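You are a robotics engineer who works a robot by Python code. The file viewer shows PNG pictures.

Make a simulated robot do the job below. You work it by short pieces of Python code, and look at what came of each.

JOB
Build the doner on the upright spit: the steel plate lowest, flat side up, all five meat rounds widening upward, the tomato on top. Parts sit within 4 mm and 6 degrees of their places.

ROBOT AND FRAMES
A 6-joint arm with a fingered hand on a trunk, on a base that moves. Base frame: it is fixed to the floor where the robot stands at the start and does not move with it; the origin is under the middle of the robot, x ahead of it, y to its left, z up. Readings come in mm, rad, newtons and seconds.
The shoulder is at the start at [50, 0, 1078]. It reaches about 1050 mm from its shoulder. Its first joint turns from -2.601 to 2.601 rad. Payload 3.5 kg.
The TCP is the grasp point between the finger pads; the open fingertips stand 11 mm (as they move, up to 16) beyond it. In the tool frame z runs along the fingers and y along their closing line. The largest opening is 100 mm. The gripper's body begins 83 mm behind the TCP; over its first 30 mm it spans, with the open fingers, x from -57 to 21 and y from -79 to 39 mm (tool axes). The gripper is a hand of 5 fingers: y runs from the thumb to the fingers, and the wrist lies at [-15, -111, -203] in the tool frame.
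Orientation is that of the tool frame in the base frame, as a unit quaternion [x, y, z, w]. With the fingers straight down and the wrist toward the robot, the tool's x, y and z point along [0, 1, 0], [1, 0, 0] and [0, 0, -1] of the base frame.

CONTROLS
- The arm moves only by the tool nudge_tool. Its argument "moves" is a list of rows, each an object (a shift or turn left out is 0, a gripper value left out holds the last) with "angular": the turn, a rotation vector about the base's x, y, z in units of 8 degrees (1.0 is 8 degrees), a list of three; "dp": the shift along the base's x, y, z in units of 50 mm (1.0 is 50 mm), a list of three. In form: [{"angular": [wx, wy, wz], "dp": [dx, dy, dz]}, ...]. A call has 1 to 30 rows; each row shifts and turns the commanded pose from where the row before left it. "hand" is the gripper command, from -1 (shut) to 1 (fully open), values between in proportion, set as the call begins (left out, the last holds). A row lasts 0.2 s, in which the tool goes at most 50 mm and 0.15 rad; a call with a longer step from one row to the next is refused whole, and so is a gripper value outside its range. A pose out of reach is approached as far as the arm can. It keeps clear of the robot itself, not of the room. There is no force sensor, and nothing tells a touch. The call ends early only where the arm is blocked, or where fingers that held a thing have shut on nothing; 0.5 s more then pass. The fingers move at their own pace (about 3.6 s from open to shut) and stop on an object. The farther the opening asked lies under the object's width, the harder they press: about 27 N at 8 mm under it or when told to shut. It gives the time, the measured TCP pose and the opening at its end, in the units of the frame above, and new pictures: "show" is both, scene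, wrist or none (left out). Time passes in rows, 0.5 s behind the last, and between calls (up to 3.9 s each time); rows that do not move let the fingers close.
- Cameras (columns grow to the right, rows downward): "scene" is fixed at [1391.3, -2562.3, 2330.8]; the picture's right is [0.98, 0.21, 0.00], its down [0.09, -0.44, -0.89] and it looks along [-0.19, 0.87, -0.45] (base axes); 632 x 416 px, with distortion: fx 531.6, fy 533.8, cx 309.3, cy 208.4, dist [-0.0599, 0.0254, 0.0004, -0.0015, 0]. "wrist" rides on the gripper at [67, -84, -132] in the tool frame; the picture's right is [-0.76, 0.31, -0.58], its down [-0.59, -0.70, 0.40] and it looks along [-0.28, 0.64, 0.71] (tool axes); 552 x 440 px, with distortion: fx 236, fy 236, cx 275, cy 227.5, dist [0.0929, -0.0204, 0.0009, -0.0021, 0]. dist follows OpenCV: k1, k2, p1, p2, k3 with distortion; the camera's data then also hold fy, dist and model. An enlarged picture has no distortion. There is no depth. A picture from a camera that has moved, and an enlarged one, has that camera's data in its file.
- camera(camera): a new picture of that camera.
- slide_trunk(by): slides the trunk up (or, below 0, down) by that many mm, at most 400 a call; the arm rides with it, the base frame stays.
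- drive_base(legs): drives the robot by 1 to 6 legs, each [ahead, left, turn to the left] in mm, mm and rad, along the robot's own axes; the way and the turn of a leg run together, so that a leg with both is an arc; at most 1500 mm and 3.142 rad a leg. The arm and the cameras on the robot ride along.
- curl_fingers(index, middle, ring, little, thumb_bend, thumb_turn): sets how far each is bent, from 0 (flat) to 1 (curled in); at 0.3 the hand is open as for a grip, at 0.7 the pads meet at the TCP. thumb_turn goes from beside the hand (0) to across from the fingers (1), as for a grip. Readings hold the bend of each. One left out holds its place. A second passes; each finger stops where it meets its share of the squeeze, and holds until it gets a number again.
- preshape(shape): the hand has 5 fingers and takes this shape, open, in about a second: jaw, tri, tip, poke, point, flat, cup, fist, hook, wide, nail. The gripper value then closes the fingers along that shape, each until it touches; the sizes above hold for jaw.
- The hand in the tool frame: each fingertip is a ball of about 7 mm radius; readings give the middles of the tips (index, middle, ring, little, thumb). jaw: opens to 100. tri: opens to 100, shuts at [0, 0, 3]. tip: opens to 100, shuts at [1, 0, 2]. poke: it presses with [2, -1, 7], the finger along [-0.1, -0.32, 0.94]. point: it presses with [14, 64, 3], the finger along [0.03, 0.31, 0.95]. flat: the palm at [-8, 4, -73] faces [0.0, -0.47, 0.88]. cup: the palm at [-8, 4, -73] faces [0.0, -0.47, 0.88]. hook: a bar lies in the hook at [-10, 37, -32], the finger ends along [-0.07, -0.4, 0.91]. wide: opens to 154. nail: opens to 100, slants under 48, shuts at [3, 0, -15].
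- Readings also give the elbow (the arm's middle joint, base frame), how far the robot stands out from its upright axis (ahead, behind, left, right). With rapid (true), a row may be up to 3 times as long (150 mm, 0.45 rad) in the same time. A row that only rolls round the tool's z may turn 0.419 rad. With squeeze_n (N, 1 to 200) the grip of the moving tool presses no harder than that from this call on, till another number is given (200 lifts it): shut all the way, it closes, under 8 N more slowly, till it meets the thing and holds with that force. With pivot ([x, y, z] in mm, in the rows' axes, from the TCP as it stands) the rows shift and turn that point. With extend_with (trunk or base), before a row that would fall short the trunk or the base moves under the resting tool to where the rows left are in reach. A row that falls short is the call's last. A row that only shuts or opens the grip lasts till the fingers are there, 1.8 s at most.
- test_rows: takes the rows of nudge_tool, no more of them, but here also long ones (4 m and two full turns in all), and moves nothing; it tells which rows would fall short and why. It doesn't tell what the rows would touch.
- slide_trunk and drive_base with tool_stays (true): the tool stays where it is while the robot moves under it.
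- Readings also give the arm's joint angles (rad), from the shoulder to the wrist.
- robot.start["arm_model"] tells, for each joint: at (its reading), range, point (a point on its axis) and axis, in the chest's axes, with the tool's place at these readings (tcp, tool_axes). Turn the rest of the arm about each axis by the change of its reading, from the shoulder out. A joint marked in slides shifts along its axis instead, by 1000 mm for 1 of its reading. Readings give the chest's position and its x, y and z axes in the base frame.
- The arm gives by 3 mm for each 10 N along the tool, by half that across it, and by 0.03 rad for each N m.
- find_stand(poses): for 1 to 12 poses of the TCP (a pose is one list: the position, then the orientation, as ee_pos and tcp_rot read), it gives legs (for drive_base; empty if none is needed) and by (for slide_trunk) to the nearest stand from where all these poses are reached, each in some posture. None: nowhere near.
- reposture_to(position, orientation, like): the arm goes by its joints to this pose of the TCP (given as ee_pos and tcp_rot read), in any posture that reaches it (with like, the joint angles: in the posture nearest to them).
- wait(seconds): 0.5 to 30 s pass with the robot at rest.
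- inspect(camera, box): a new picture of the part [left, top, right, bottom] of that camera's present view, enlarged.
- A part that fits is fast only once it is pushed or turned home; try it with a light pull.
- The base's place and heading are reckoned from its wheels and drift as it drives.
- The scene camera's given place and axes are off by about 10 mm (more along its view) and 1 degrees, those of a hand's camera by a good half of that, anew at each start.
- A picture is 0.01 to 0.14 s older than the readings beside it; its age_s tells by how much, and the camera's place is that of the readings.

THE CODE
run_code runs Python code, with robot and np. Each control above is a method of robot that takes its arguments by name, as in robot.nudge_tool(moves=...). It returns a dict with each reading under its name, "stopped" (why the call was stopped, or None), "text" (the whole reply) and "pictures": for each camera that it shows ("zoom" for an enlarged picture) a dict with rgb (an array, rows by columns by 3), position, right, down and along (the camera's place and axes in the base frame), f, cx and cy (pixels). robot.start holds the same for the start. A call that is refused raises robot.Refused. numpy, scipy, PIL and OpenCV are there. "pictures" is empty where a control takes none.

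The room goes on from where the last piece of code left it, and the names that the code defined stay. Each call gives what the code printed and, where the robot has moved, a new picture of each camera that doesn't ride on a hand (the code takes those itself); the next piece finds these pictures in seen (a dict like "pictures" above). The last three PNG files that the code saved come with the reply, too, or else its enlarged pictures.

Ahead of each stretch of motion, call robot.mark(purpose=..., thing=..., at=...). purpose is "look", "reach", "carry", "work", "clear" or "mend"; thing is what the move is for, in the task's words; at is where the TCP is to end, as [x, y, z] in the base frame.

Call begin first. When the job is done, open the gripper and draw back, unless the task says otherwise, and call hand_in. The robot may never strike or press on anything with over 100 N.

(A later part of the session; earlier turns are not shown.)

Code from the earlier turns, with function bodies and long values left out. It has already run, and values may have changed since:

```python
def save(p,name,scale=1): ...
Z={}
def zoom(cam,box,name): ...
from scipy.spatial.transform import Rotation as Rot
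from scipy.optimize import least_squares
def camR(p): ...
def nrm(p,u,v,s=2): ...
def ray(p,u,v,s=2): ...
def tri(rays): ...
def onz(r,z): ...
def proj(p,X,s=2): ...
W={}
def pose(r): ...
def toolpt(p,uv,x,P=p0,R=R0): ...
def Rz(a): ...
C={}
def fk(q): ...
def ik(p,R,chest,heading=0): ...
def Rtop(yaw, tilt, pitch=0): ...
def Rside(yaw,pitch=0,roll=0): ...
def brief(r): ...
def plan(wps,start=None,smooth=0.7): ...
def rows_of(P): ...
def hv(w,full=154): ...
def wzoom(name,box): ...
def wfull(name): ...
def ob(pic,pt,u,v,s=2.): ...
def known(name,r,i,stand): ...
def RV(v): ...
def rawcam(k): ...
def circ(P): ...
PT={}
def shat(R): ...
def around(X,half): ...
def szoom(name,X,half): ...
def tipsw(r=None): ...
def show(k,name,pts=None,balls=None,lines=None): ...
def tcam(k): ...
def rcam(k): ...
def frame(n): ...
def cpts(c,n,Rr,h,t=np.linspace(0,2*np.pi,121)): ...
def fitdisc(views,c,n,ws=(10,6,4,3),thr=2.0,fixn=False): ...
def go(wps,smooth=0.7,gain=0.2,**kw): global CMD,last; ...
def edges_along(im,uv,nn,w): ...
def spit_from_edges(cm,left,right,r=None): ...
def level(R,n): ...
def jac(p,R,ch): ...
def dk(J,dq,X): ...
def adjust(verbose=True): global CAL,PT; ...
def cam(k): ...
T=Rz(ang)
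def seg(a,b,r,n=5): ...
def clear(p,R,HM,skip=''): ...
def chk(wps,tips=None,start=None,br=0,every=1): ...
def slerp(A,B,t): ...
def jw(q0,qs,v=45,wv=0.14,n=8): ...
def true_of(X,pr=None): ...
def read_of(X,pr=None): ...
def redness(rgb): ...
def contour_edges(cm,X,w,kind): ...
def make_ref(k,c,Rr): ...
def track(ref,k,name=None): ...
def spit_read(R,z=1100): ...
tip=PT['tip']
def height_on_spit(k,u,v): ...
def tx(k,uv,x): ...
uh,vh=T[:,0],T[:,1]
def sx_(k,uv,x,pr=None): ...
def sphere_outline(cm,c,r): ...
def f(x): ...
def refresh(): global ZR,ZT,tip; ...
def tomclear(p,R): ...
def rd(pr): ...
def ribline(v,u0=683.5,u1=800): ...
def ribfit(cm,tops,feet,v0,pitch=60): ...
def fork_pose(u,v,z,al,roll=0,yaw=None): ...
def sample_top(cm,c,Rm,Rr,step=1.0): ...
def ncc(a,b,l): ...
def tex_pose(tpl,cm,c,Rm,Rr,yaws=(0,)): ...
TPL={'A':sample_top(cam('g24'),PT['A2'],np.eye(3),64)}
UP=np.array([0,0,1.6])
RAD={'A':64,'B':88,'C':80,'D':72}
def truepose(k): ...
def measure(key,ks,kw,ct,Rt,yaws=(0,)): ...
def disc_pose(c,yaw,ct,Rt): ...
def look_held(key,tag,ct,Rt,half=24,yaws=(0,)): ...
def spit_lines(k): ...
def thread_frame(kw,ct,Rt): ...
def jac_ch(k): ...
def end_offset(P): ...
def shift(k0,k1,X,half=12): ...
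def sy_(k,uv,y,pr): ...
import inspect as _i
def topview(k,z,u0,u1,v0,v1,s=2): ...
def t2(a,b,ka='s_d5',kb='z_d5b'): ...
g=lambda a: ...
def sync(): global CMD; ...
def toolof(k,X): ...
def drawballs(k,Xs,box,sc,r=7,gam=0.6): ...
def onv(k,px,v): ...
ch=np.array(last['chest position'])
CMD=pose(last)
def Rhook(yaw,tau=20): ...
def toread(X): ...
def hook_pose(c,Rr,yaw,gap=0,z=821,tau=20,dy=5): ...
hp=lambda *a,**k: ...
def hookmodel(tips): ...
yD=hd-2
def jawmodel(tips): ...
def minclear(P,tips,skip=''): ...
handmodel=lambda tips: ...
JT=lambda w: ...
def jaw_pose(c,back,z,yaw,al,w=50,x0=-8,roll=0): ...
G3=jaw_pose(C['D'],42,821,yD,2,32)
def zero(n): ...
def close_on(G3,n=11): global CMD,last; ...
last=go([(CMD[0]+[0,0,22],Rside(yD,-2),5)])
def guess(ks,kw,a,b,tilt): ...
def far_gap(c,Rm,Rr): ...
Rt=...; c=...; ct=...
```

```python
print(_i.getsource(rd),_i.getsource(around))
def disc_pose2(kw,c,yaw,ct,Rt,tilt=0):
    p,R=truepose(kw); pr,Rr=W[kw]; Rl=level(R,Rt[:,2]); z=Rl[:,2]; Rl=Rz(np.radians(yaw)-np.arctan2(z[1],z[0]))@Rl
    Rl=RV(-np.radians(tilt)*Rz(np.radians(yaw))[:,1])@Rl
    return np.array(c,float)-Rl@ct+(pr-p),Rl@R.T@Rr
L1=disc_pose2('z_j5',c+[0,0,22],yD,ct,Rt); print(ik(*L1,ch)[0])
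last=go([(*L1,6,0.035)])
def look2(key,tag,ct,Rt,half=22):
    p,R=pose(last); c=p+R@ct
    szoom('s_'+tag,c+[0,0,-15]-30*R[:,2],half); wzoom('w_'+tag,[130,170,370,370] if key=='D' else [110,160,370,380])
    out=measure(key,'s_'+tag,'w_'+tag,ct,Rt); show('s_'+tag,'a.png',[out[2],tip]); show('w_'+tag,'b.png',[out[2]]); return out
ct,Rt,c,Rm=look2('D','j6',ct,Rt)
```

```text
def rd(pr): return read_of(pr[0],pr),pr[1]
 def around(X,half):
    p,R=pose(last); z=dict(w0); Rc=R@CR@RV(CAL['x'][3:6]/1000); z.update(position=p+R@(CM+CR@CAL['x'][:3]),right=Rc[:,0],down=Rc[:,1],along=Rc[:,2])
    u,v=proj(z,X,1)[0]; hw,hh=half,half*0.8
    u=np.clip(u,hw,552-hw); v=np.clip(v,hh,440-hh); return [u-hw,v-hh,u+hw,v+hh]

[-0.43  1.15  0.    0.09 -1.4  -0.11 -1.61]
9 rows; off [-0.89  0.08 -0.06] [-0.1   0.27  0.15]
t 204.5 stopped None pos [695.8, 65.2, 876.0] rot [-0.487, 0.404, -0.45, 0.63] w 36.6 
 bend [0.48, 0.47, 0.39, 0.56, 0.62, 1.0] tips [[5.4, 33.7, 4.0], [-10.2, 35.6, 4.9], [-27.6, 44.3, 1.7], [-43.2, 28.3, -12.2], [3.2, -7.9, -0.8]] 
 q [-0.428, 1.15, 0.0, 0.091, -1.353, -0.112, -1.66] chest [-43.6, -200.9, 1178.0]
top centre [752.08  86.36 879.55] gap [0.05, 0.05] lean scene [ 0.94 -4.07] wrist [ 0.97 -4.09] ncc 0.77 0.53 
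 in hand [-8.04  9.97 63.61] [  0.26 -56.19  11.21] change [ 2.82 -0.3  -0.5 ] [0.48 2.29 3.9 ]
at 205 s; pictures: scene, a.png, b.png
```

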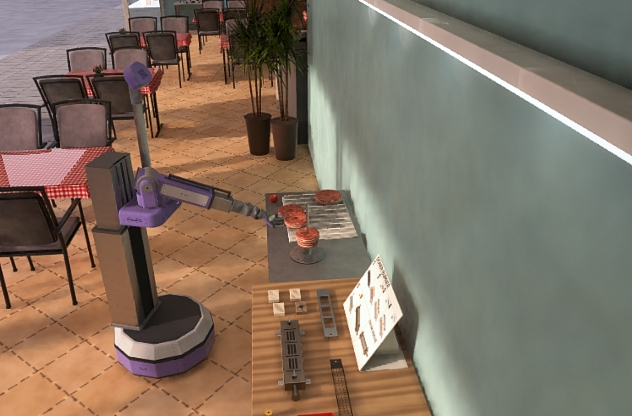

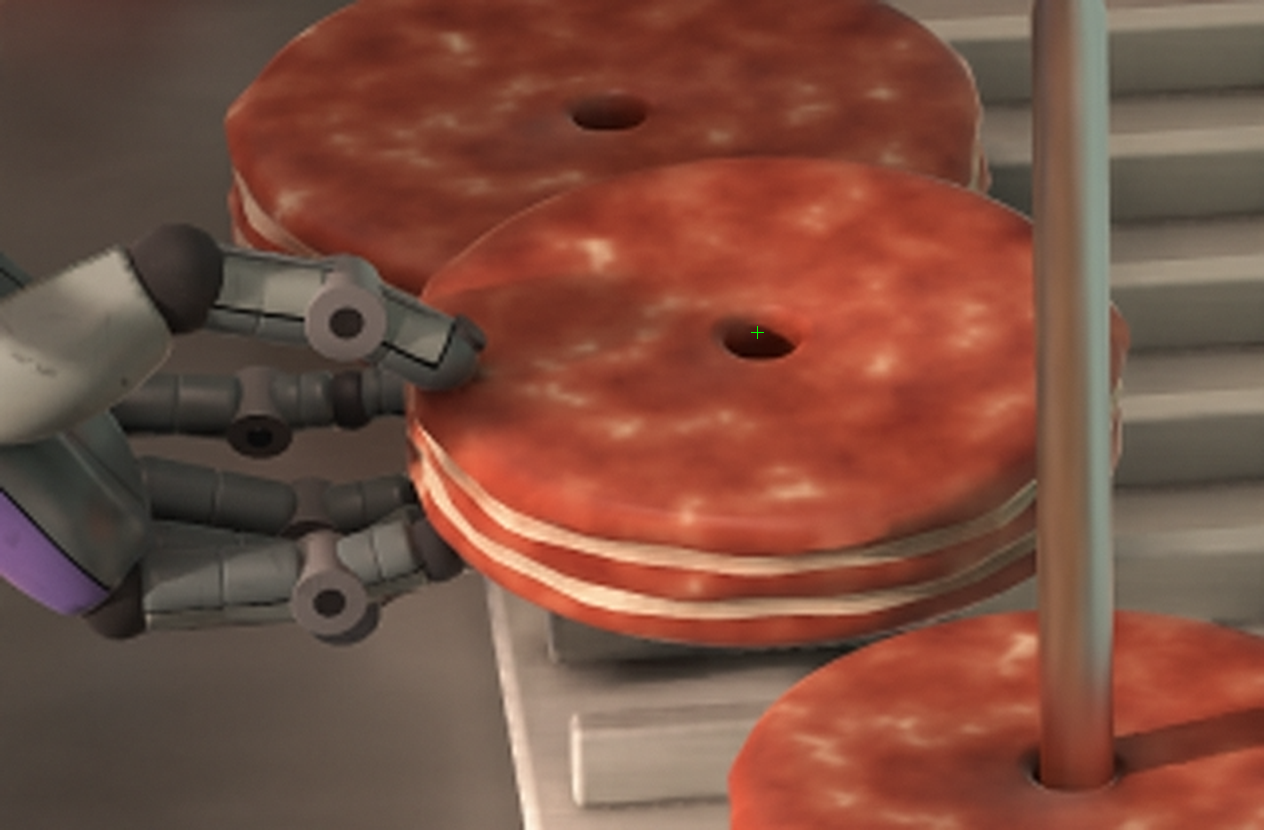

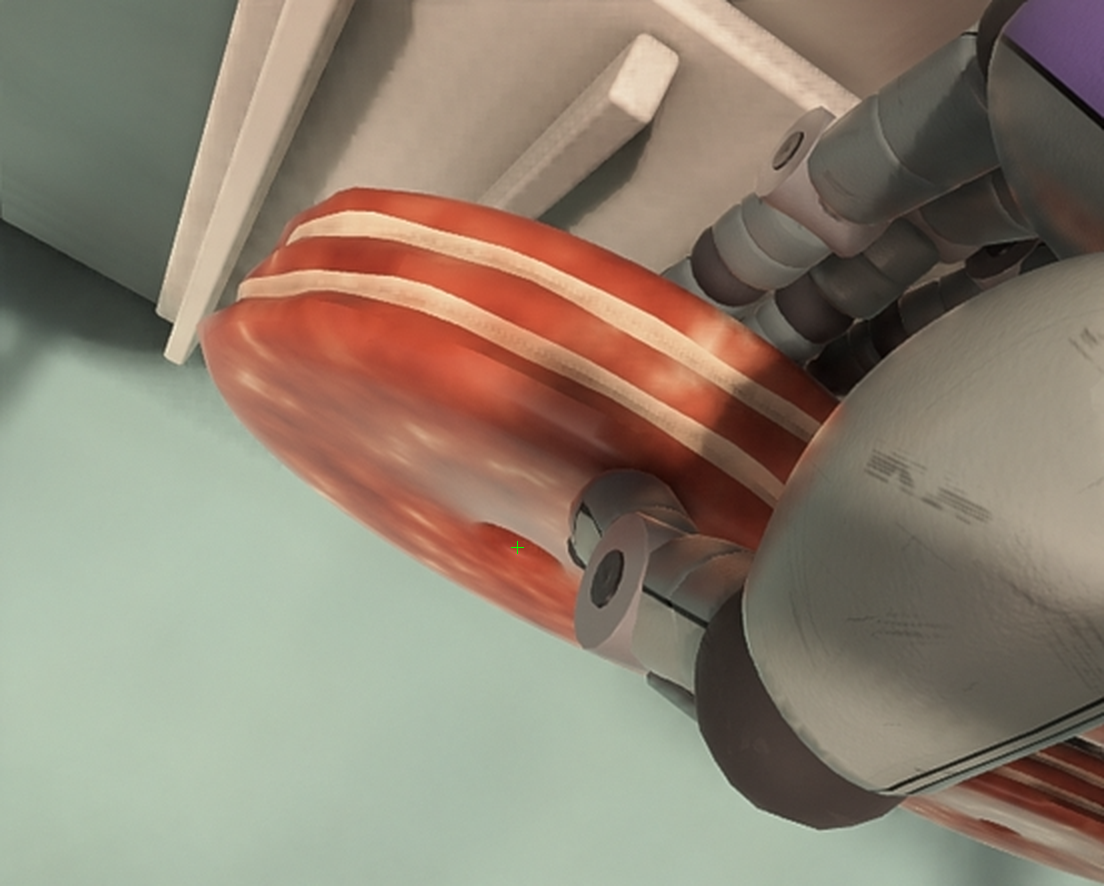

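```python
last=robot.wait(seconds=1.0); brief(last)
ct,Rt,c,Rm=look2('D','j7',ct,Rt)
```

```text
t 205.5 stopped None pos [695.8, 65.2, 876.0] rot [-0.487, 0.404, -0.45, 0.63] w 36.5 
 bend [0.48, 0.47, 0.39, 0.56, 0.62, 1.0] tips [[4.9, 34.6, 3.9], [-10.2, 35.6, 4.9], [-27.6, 44.3, 1.7], [-43.2, 28.3, -12.2], [3.2, -7.9, -0.8]] 
 q [-0.428, 1.15, 0.0, 0.091, -1.353, -0.112, -1.66] chest [-43.5, -200.9, 1178.0]
top centre [751.95  85.75 879.83] gap [0.0, 0.0] lean scene [ 0.38 -4.82] wrist [ 0.51 -5.06] ncc 0.77 0.54 
 in hand [-7.52  9.57 63.39] [  0.91 -56.32  10.49] change [ 0.52 -0.41 -0.22] [0.72 0.4  0.58]
at 206 s; pictures: scene, a.png, b.png
```

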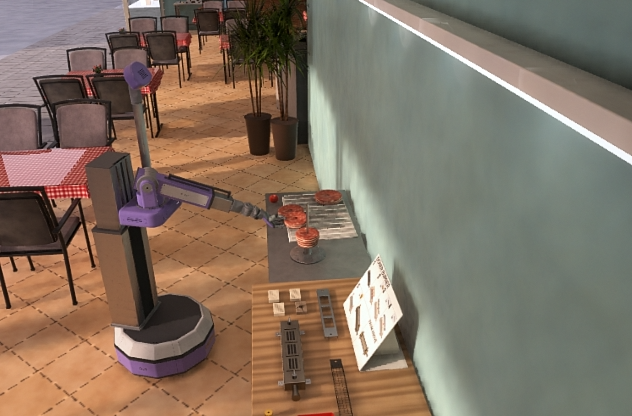

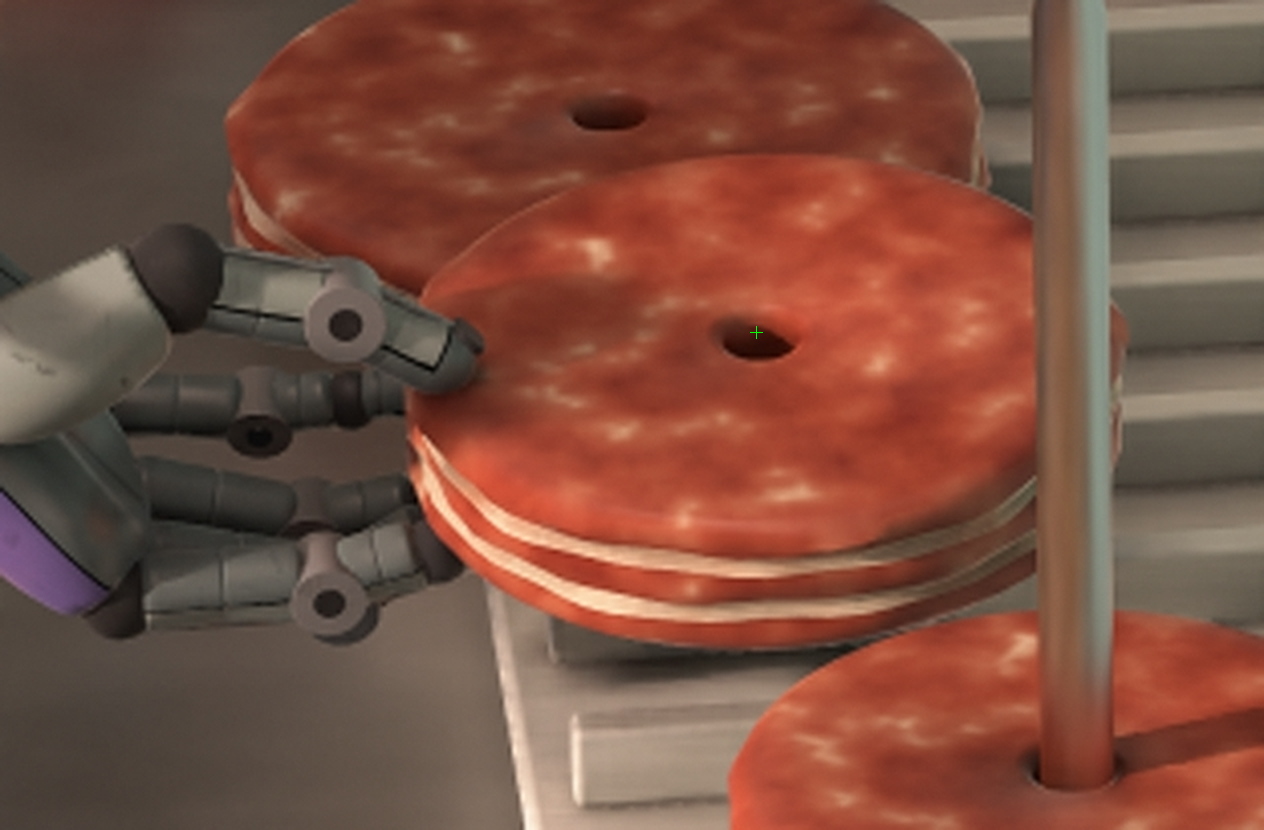

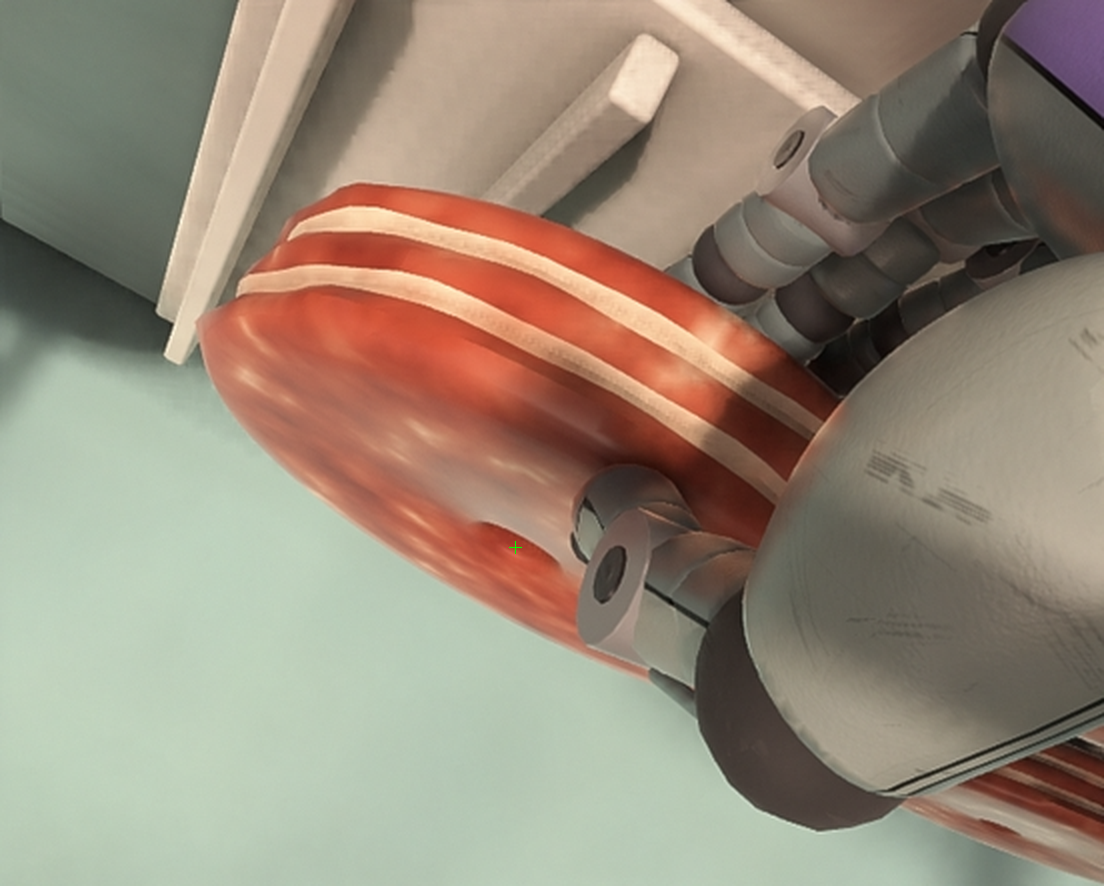

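```python
ON=['B','C']
def carry_wps(kw,c,ct,Rt,Rr,y0,y1=4):
    d=np.r_[(c-tip)[:2],0]; L=np.linalg.norm(d); d/=L
    a=c+[0,0,45]-0.04*L*d; b=tip+d*(Rr+50); b[2]=1150; e=tip+d*25; e[2]=1152
    return [(*disc_pose2(kw,a,y0,ct,Rt),18,0.04),(*disc_pose2(kw,b,y1+0.3*(y0-y1),ct,Rt),32),(*disc_pose2(kw,e,y1,ct,Rt),26),(*disc_pose2(kw,tip+[0,0,49],y1,ct,Rt),14)]
def disc_clear(P,ct,Rr):
    o=[]
    for p,R in P:
        cc=p+R@ct; o.append(np.hypot(max(np.linalg.norm((cc-tip)[:2])-Rr-7,0),max(cc[2]-32-tip[2],0)))
    return min(o)
wps=carry_wps('w_j7',c,ct,Rt,72,yD); P=plan(wps,CMD,1.1); print(len(P),disc_clear(P,ct,72),minclear(P,last['fingertips']))
Q=np.array([ik(p,R,ch)[0] for p,R in P]); print(Q.min(0),Q.max(0),np.abs(np.diff(Q,axis=0)).max(0))
assert Q[:,6].min()>-2.97 or True
print(Q[-1])
for y in(4,0,-4,-8): print(y,[ik(*disc_pose2('w_j7',np.r_[tip[:2],z],y,ct,Rt),ch)[0] for z in(1143,970)])
```

```text
22 16.974163671558472 {'table': 29, 'spit': 37}
[-0.43  1.15  0.    0.06 -1.39 -0.55 -3.08] [-0.1   1.65  0.    0.1  -0.07 -0.11 -1.62] [0.04 0.05 0.   0.01 0.16 0.05 0.18]
[-0.1   1.63  0.    0.1  -0.07 -0.52 -3.08]
4 [array([-0.1 ,  1.63,  0.  ,  0.1 , -0.07, -0.52, -3.08]), array([-0.1 ,  1.34,  0.  ,  0.12, -0.14, -0.23, -3.  ])]
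0 [array([-0.13,  1.63,  0.  ,  0.11, -0.25, -0.54, -2.88]), array([-0.13,  1.34,  0.  ,  0.12, -0.5 , -0.26, -2.6 ])]
-4 [array([-0.16,  1.63,  0.  ,  0.11, -0.41, -0.57, -2.69]), array([-0.16,  1.34,  0.  ,  0.13, -0.75, -0.32, -2.33])]
-8 [array([-0.2 ,  1.63,  0.  ,  0.12, -0.55, -0.61, -2.53]), array([-0.2 ,  1.34,  0.  ,  0.13, -0.9 , -0.4 , -2.14])]
at 206 s; pictures: none, as the robot has not moved
```

```python
wps=carry_wps('w_j7',c,ct,Rt,80,yD,-8); P=plan(wps,CMD,1.1); print(len(P),disc_clear(P,ct,72),minclear(P,last['fingertips']))
Q=np.array([ik(p,R,ch)[0] for p,R in P]); print(Q.min(0),Q.max(0),np.abs(np.diff(Q,axis=0)).max(0))
assert Q[:,6].min()>-2.95
last=go(wps,smooth=1.1)
ct,Rt,c,Rm=look2('D','j8',ct,Rt,28)
wfull('w_j8f'); show('w_j8f','c.png',[c,tip],None,spit_lines('w_j8f'))
```

```text
22 16.974163671558472 {'table': 29, 'spit': 38}
[-0.43  1.15  0.    0.06 -1.39 -0.65 -2.53] [-0.2   1.64  0.    0.12 -0.55 -0.11 -1.62] [0.03 0.05 0.   0.01 0.16 0.06 0.18]
21 rows; off [ 2.99 -0.25 -0.07] [-0.2  -0.03 -0.01]
t 210.9 stopped None pos [808.0, -131.5, 1140.6] rot [0.423, -0.478, 0.585, -0.5] w 39.0 
 bend [0.48, 0.46, 0.39, 0.56, 0.63, 1.0] tips [[7.0, 35.5, 4.1], [-11.2, 36.9, 5.1], [-27.6, 44.3, 1.7], [-43.2, 28.3, -12.2], [-0.6, -7.7, -2.6]] 
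 q [-0.199, 1.628, 0.0, 0.117, -0.559, -0.618, -2.529] chest [-43.6, -200.9, 1178.7]
top centre [ 873.38 -127.79 1137.55] gap [1.07, 1.07] lean scene [4.55 0.75] wrist [5.78 1.76] ncc 0.22 0.21 
 in hand [-16.4   14.99  67.44] [ -0.72 -55.27  15.11] change [-8.87  5.42  4.05] [ -4.71 -10.34   0.71]
at 211 s; pictures: scene, a.png, b.png, c.png
```

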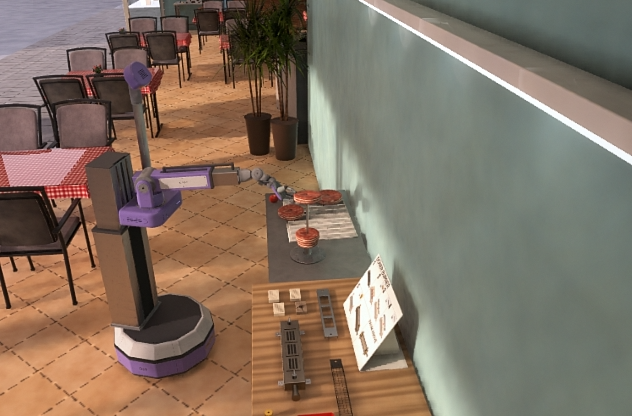

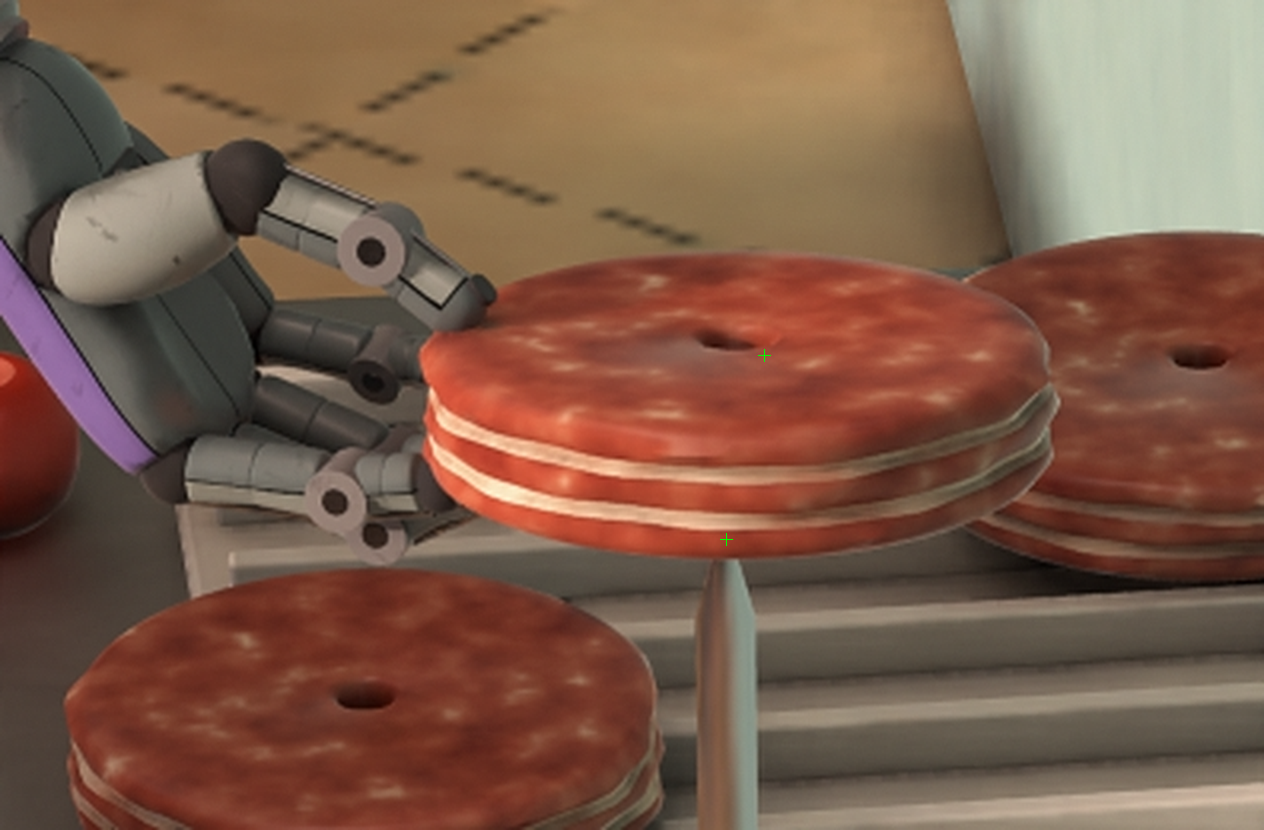

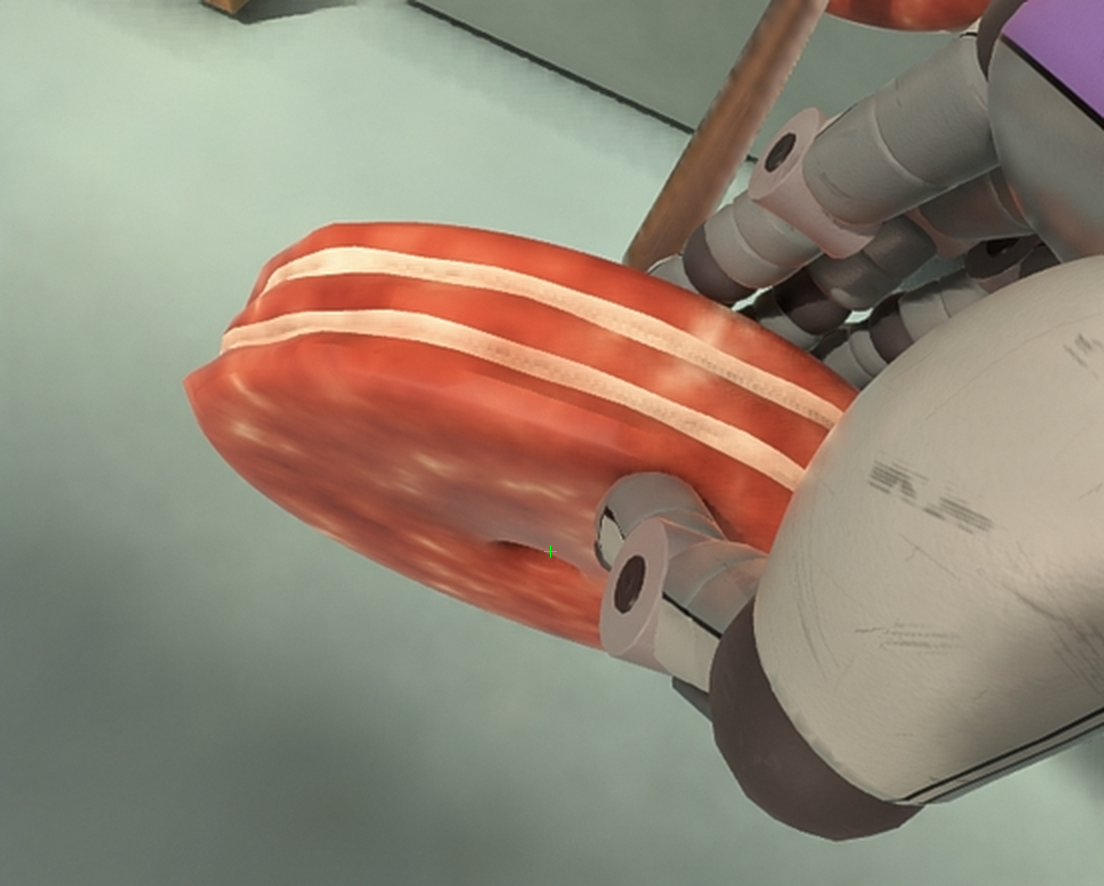

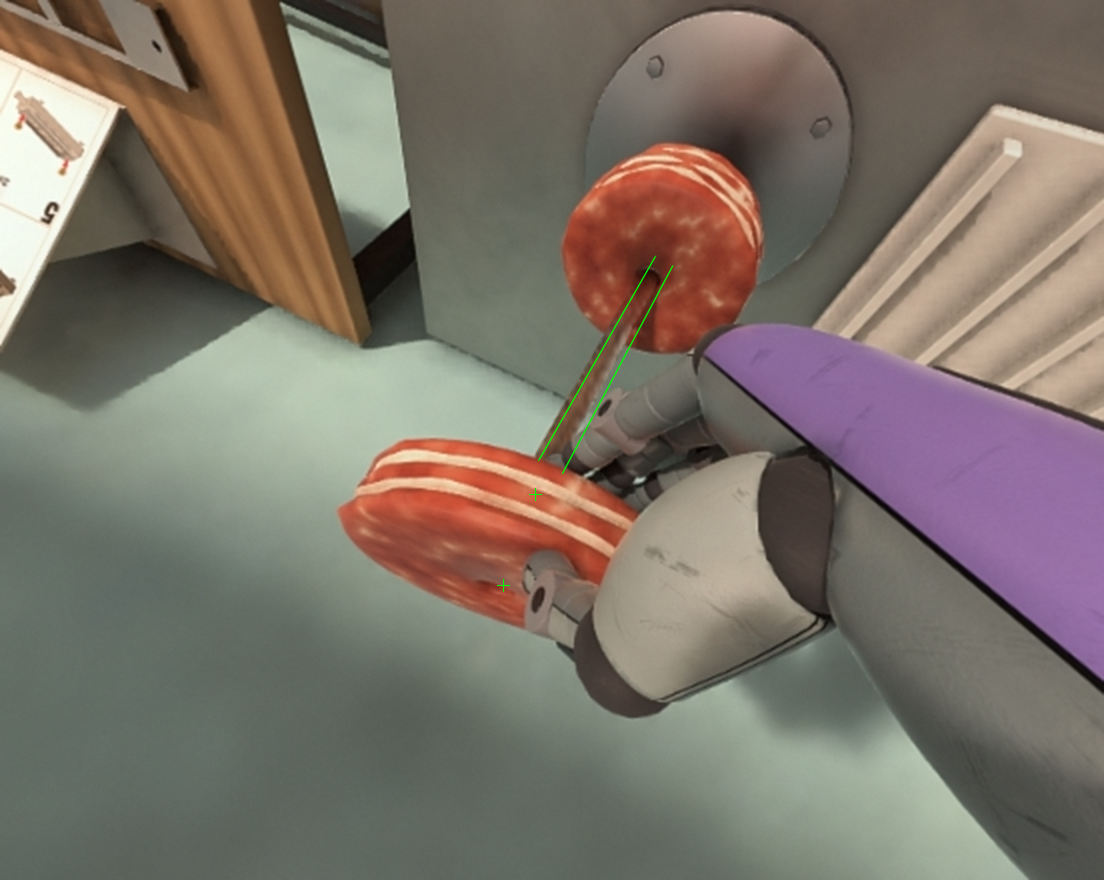

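```python
wzoom('z_j8s',[250,0,450,240]); 
B=[PT[k] for k in('b_near_right','b_near_left','b_far_left','b_far_right')]
show('z_j8s','c.png',B,None,spit_lines('z_j8s')); print(Z['z_j8s']['rgb'].shape, proj(cam('z_j8s'),np.array(B)))
for n,a,b in[('idxPIP',(336,502),(780,152)),('thumbIP',(371,252),(629,585))]:
    X,e=tri([ray(cam('s_j8'),*a),ray(cam('w_j8'),*b)]); print(n,X,e,toolof('w_j8',X))
for n,a,b in[('idxPIP',(329,603),(788,150)),('thumbIP',(345,326),(610,573))]:
    X,e=tri([ray(cam('s_j7'),*a),ray(cam('w_j7'),*b)]); print(n,X,e,toolof('w_j7',X))
```

```text
(443, 552, 3) [[391.72 416.49]
 [470.07 132.93]
 [774.88 246.73]
 [622.26 512.17]]
idxPIP [ 775.03 -146.75 1098.97] [0.73, 0.73] [ 15.68  36.13 -32.78]
thumbIP [ 782.89 -137.08 1160.05] [0.08, 0.08] [  6.11 -22.92 -15.26]
idxPIP [672.06  44.   831.05] [0.42, 0.42] [ 14.52  38.47 -32.43]
thumbIP [676.84  46.62 894.46] [0.41, 0.41] [  8.95 -22.39 -14.67]
at 211 s; pictures: c.png
```

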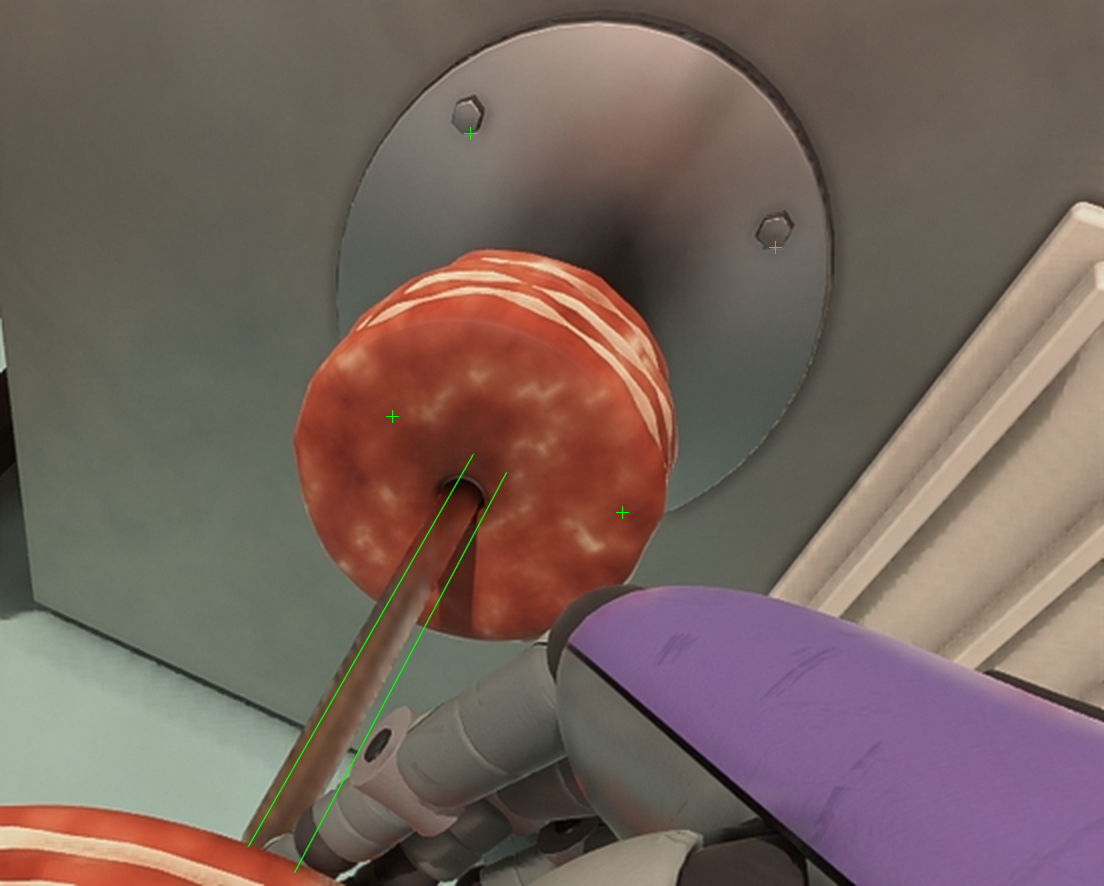

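```python
def refine(kw,pts=(),edges=(),pairs=(),pr=(1.5,1.5,1.0,6,6,6)):
    key=tuple(W[kw][0])
    def f(v):
        CAL['V'][key]=v; r=list(v/np.array(pr))
        for k,X,px in pts: r+=list((proj(cam(k),X)[0]-px)/1.5)
        for k,a,b in edges:
            o,d=ray(cam(k),*((np.array(a)+b)/2)); n=np.cross(tip-o,[0,0,1]); r.append(d@n/np.linalg.norm(n)*2*Z[k]['f']/1.0)
        for ks,a,k,b in pairs:
            (o1,d1),(o2,d2)=ray(cam(ks),*a),ray(cam(k),*b); n=np.cross(d1,d2); r.append((o2-o1)@n/np.linalg.norm(n)/0.6)
        return np.array(r)
    s=least_squares(f,np.zeros(6)); print('view',s.x,'res',f(s.x)[6:])
refine('w_j8',[('z_j8s',PT['b_near_left'],(467,118)),('z_j8s',PT['b_far_left'],(774,232))],[('z_j8s',(262,806),(306,830)),('z_j8s',(372,610),(408,630))],[('s_j8',(336,502),'w_j8',(780,152)),('s_j8',(371,252),'w_j8',(629,585))])
def guess2(key,ks,kw,a,b,Rt):
    X,e=tri([ray(cam(ks),*a),ray(cam(kw),*b)]); p,R=truepose(kw); print('hole',X,e); cs=cam(ks); best=None
    for rz in(-8,-4,0,4,8):
      for ry in(-5,0,5):
        for rx in(-4,0,4):
            Rm=R@RV(np.radians([rx,ry,rz]))@Rt; q=ncc(TPL[key],sample_top(cs,X+Rm@UP,Rm,RAD[key]),1)
            if best is None or q>best[0]: best=(q,Rm)
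    Rm=best[1]; return (X+Rm@UP-p)@R,R.T@Rm
_,Rt7,_,_=measure('D','s_j7','w_j7',np.array([-7.52,9.57,63.39]),truepose('w_j7')[1].T@RV(np.radians([4.9,0.4,0])),yaws=(-4,0,4,8))
ct,Rt=guess2('D','s_j8','w_j8',(728,337),(527,554),Rt7); ct,Rt,c,Rm=measure('D','s_j8','w_j8',ct,Rt)
show('s_j8','a.png',[c,tip]); show('w_j8','b.png',[c],None,spit_lines('w_j8')); print(c-32*Rm[:,2]-tip)
```

```text
view [ 1.06  1.1  -1.26  5.46 -5.15  4.85] res [-0.69 -0.62 -0.47  0.48 -0.84  2.05  0.13 -1.29]
top centre [751.94  85.72 879.84] gap [0.01, 0.01] lean scene [ 0.35 -4.82] wrist [ 0.5  -5.02] ncc 0.77 0.54 
 in hand [-7.5   9.55 63.38] [  0.89 -56.33  10.47] change [ 0.02 -0.02 -0.01] [ 0.03 -1.8   0.32]
hole [ 865.55 -131.1  1142.94] [0.05, 0.05]
top centre [ 865.95 -129.01 1142.83] gap [0.43, 0.43] lean scene [-1.49  7.84] wrist [-1.24  7.13] ncc 0.77 0.62 
 in hand [-11.52   8.48  60.58] [ -6.68 -56.31   8.26] change [-1.93  1.69 -0.09] [-2.06 -2.48  0.65]
[ 0.81  3.27 17.27]
at 211 s; pictures: a.png, b.png
```

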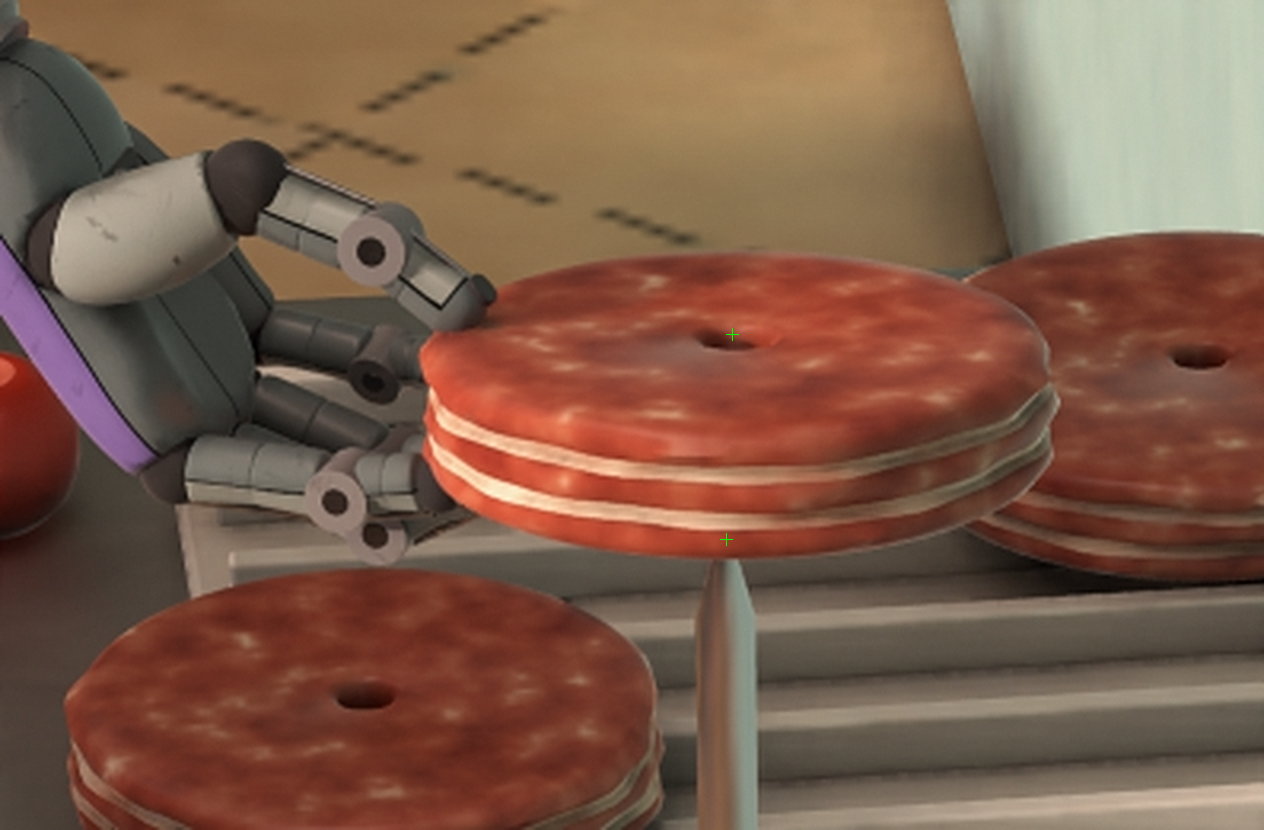

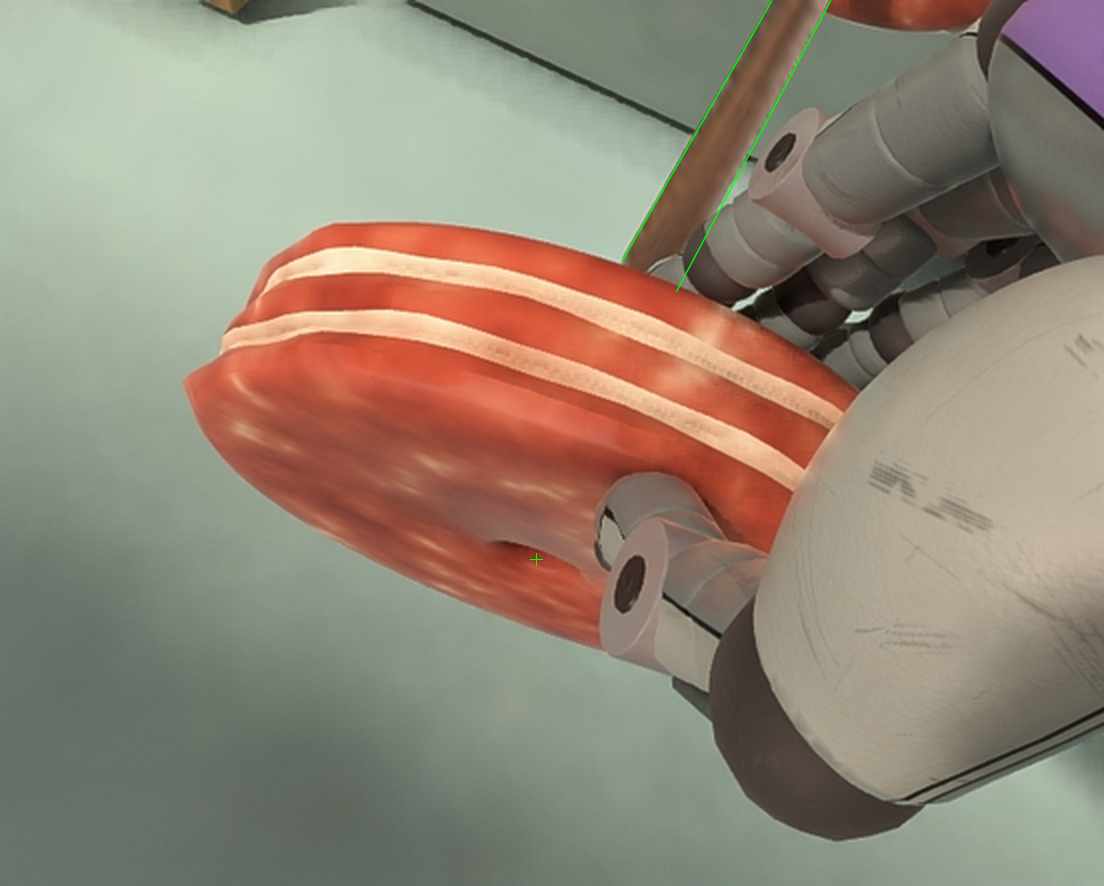

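```python
def thread2(kw,ct,Rt,froll=0.5):
    p,R=truepose(kw); pr,Rr=W[kw]; rv=Rot.from_matrix(level(R,Rt[:,2])@R.T).as_rotvec(); a=np.r_[R[:2,2],0]; a/=np.linalg.norm(a)
    Rl=RV(rv-(1-froll)*(rv@a)*a)@R; b=ct-27*Rt[:,2]
    return lambda z,back=0:(np.r_[tip[:2],z-27]-Rl@b+(pr-p)-back*a,Rl@R.T@Rr)
at=thread2('w_j8',ct,Rt); CMD=((CMD[0]+pose(last)[0])/2,pose(last)[1])
print(at(1133)[0]-pose(last)[0], ik(*at(1133),ch)[0], ik(*at(970),ch)[0])
last=go([(*at(1131),6,0.04),(*at(1062),9)])
szoom('s_j9',np.r_[tip[:2],1050]-[30,0,0],28); wzoom('w_j9',[130,170,370,370]); show('s_j9','a.png'); show('w_j9','b.png')
```

```text
[ 0.15 -5.67 -8.01] [-0.18  1.63  0.    0.12 -0.45 -0.63 -2.57] [-0.18  1.36  0.    0.13 -0.71 -0.4  -2.28]
13 rows; off [-1.85  0.27 -0.29] [-0.11 -0.06 -0.08]
t 213.9 stopped None pos [806.3, -136.9, 1061.3] rot [0.415, -0.506, 0.562, -0.506] w 37.6 
 bend [0.47, 0.47, 0.39, 0.56, 0.62, 1.0] tips [[6.1, 34.9, 3.6], [-11.2, 36.0, 4.0], [-27.6, 44.3, 1.7], [-43.2, 28.3, -12.2], [3.2, -6.2, -2.3]] 
 q [-0.18, 1.513, 0.0, 0.117, -0.541, -0.524, -2.463] chest [-43.6, -200.8, 1178.7]
at 214 s; pictures: scene, a.png, b.png
```

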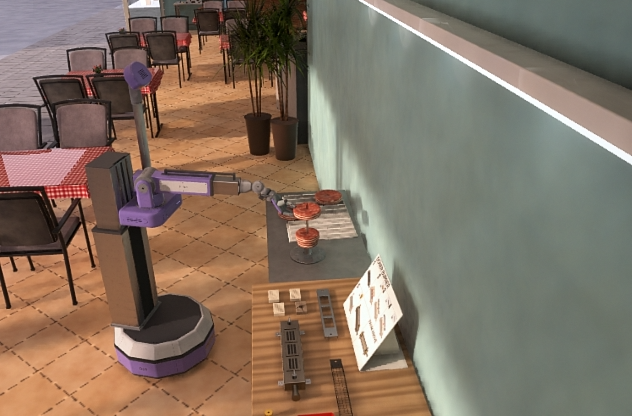

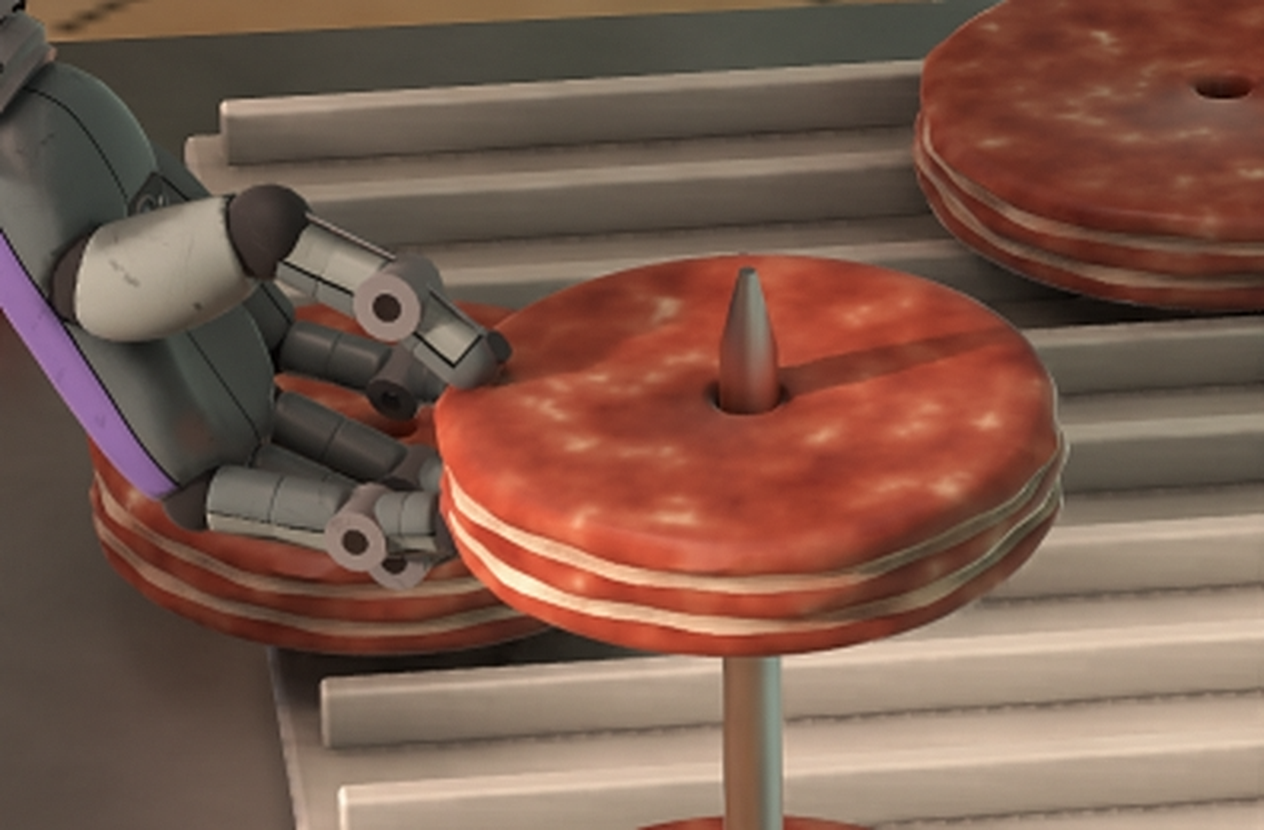

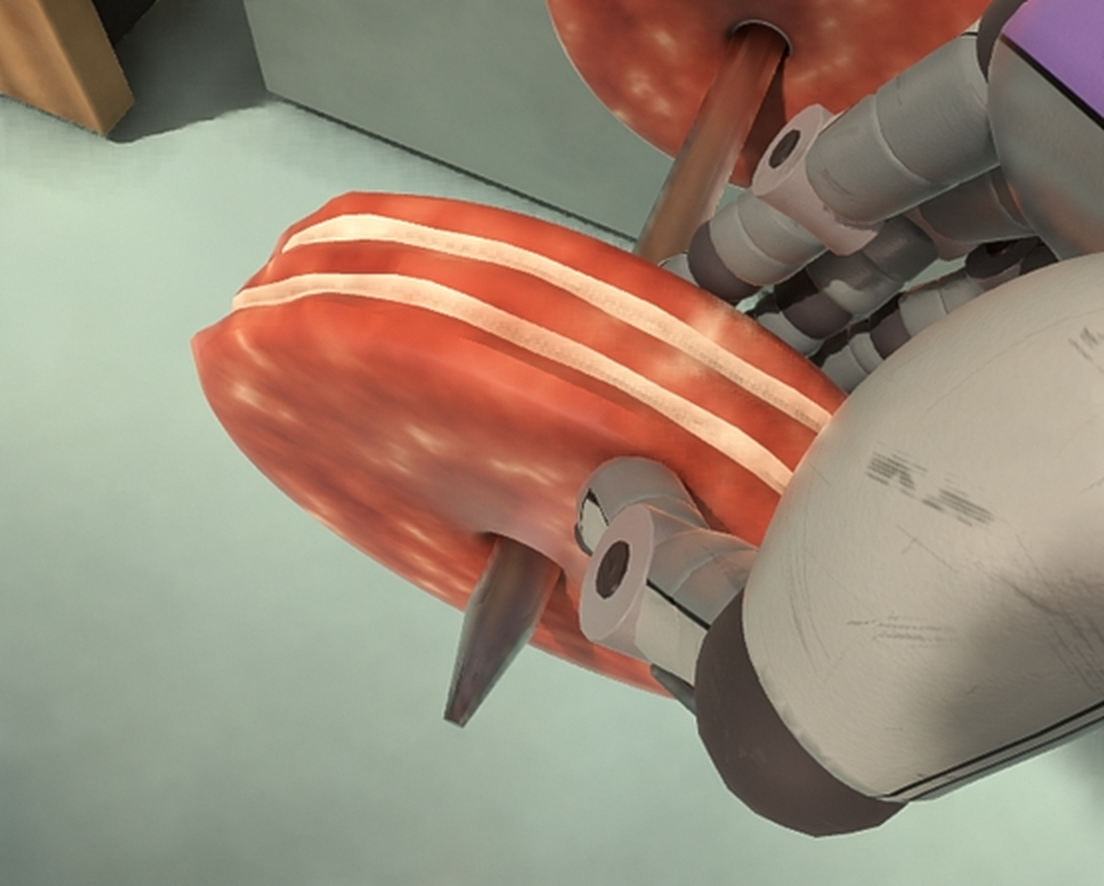

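```python
last=go([(*at(974),20)])
szoom('s_j10',np.r_[tip[:2],950]-[30,0,0],28); show('s_j10','c.png')
if abs(pose(last)[0][2]-CMD[0][2])<2:
    robot.mark(purpose='clear',thing='third meat round',at=[float(x) for x in at(972,48)[0]])
    last=robot.curl_fingers(thumb_bend=0.55); brief(last)
    last=go([(*at(973,48),10)])
szoom('s_j11',np.r_[tip[:2],930]-[30,0,0],28); wzoom('w_j11',[130,150,370,350]); show('s_j11','a.png',[np.r_[tip[:2],947]]); show('w_j11','b.png')
```

```text
8 rows; off [-1.05  1.47 -1.29] [-0.11 -0.06 -0.08]
t 215.9 stopped None pos [807.1, -135.7, 972.3] rot [0.415, -0.506, 0.562, -0.506] w 37.5 
 bend [0.47, 0.46, 0.39, 0.56, 0.63, 1.0] tips [[6.1, 34.9, 3.6], [-9.6, 36.2, 5.1], [-27.6, 44.3, 1.7], [-43.2, 28.3, -12.2], [1.8, -6.8, -1.6]] 
 q [-0.18, 1.368, 0.0, 0.129, -0.71, -0.405, -2.274] chest [-43.7, -200.8, 1178.7]
t 216.9 stopped None pos [806.8, -136.6, 973.2] rot [0.414, -0.509, 0.559, -0.508] w 39.7 
 bend [0.46, 0.45, 0.39, 0.56, 0.56, 1.0] tips [[5.4, 37.3, 3.9], [-10.7, 37.7, 4.6], [-27.6, 44.3, 1.7], [-43.2, 28.3, -12.2], [0.4, -17.1, -0.8]] 
 q [-0.176, 1.368, 0.0, 0.129, -0.688, -0.403, -2.292] chest [-44.4, -200.8, 1178.8]
8 rows; off [-1.19 -1.23 -1.09] [ 0.35 -0.1  -0.04]
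t 218.9 stopped None pos [759.4, -131.9, 971.5] rot [0.413, -0.508, 0.56, -0.508] w 47.0 
 bend [0.47, 0.46, 0.39, 0.56, 0.5, 1.0] tips [[6.2, 35.9, 4.0], [-10.0, 36.0, 4.3], [-27.6, 44.3, 1.7], [-43.2, 28.3, -12.2], [-1.5, -25.7, 2.9]] 
 q [-0.202, 1.351, 0.0, 0.086, -0.759, -0.407, -2.208] chest [-44.5, -200.9, 1178.8]
at 219 s; pictures: scene, c.png, a.png, b.png
```

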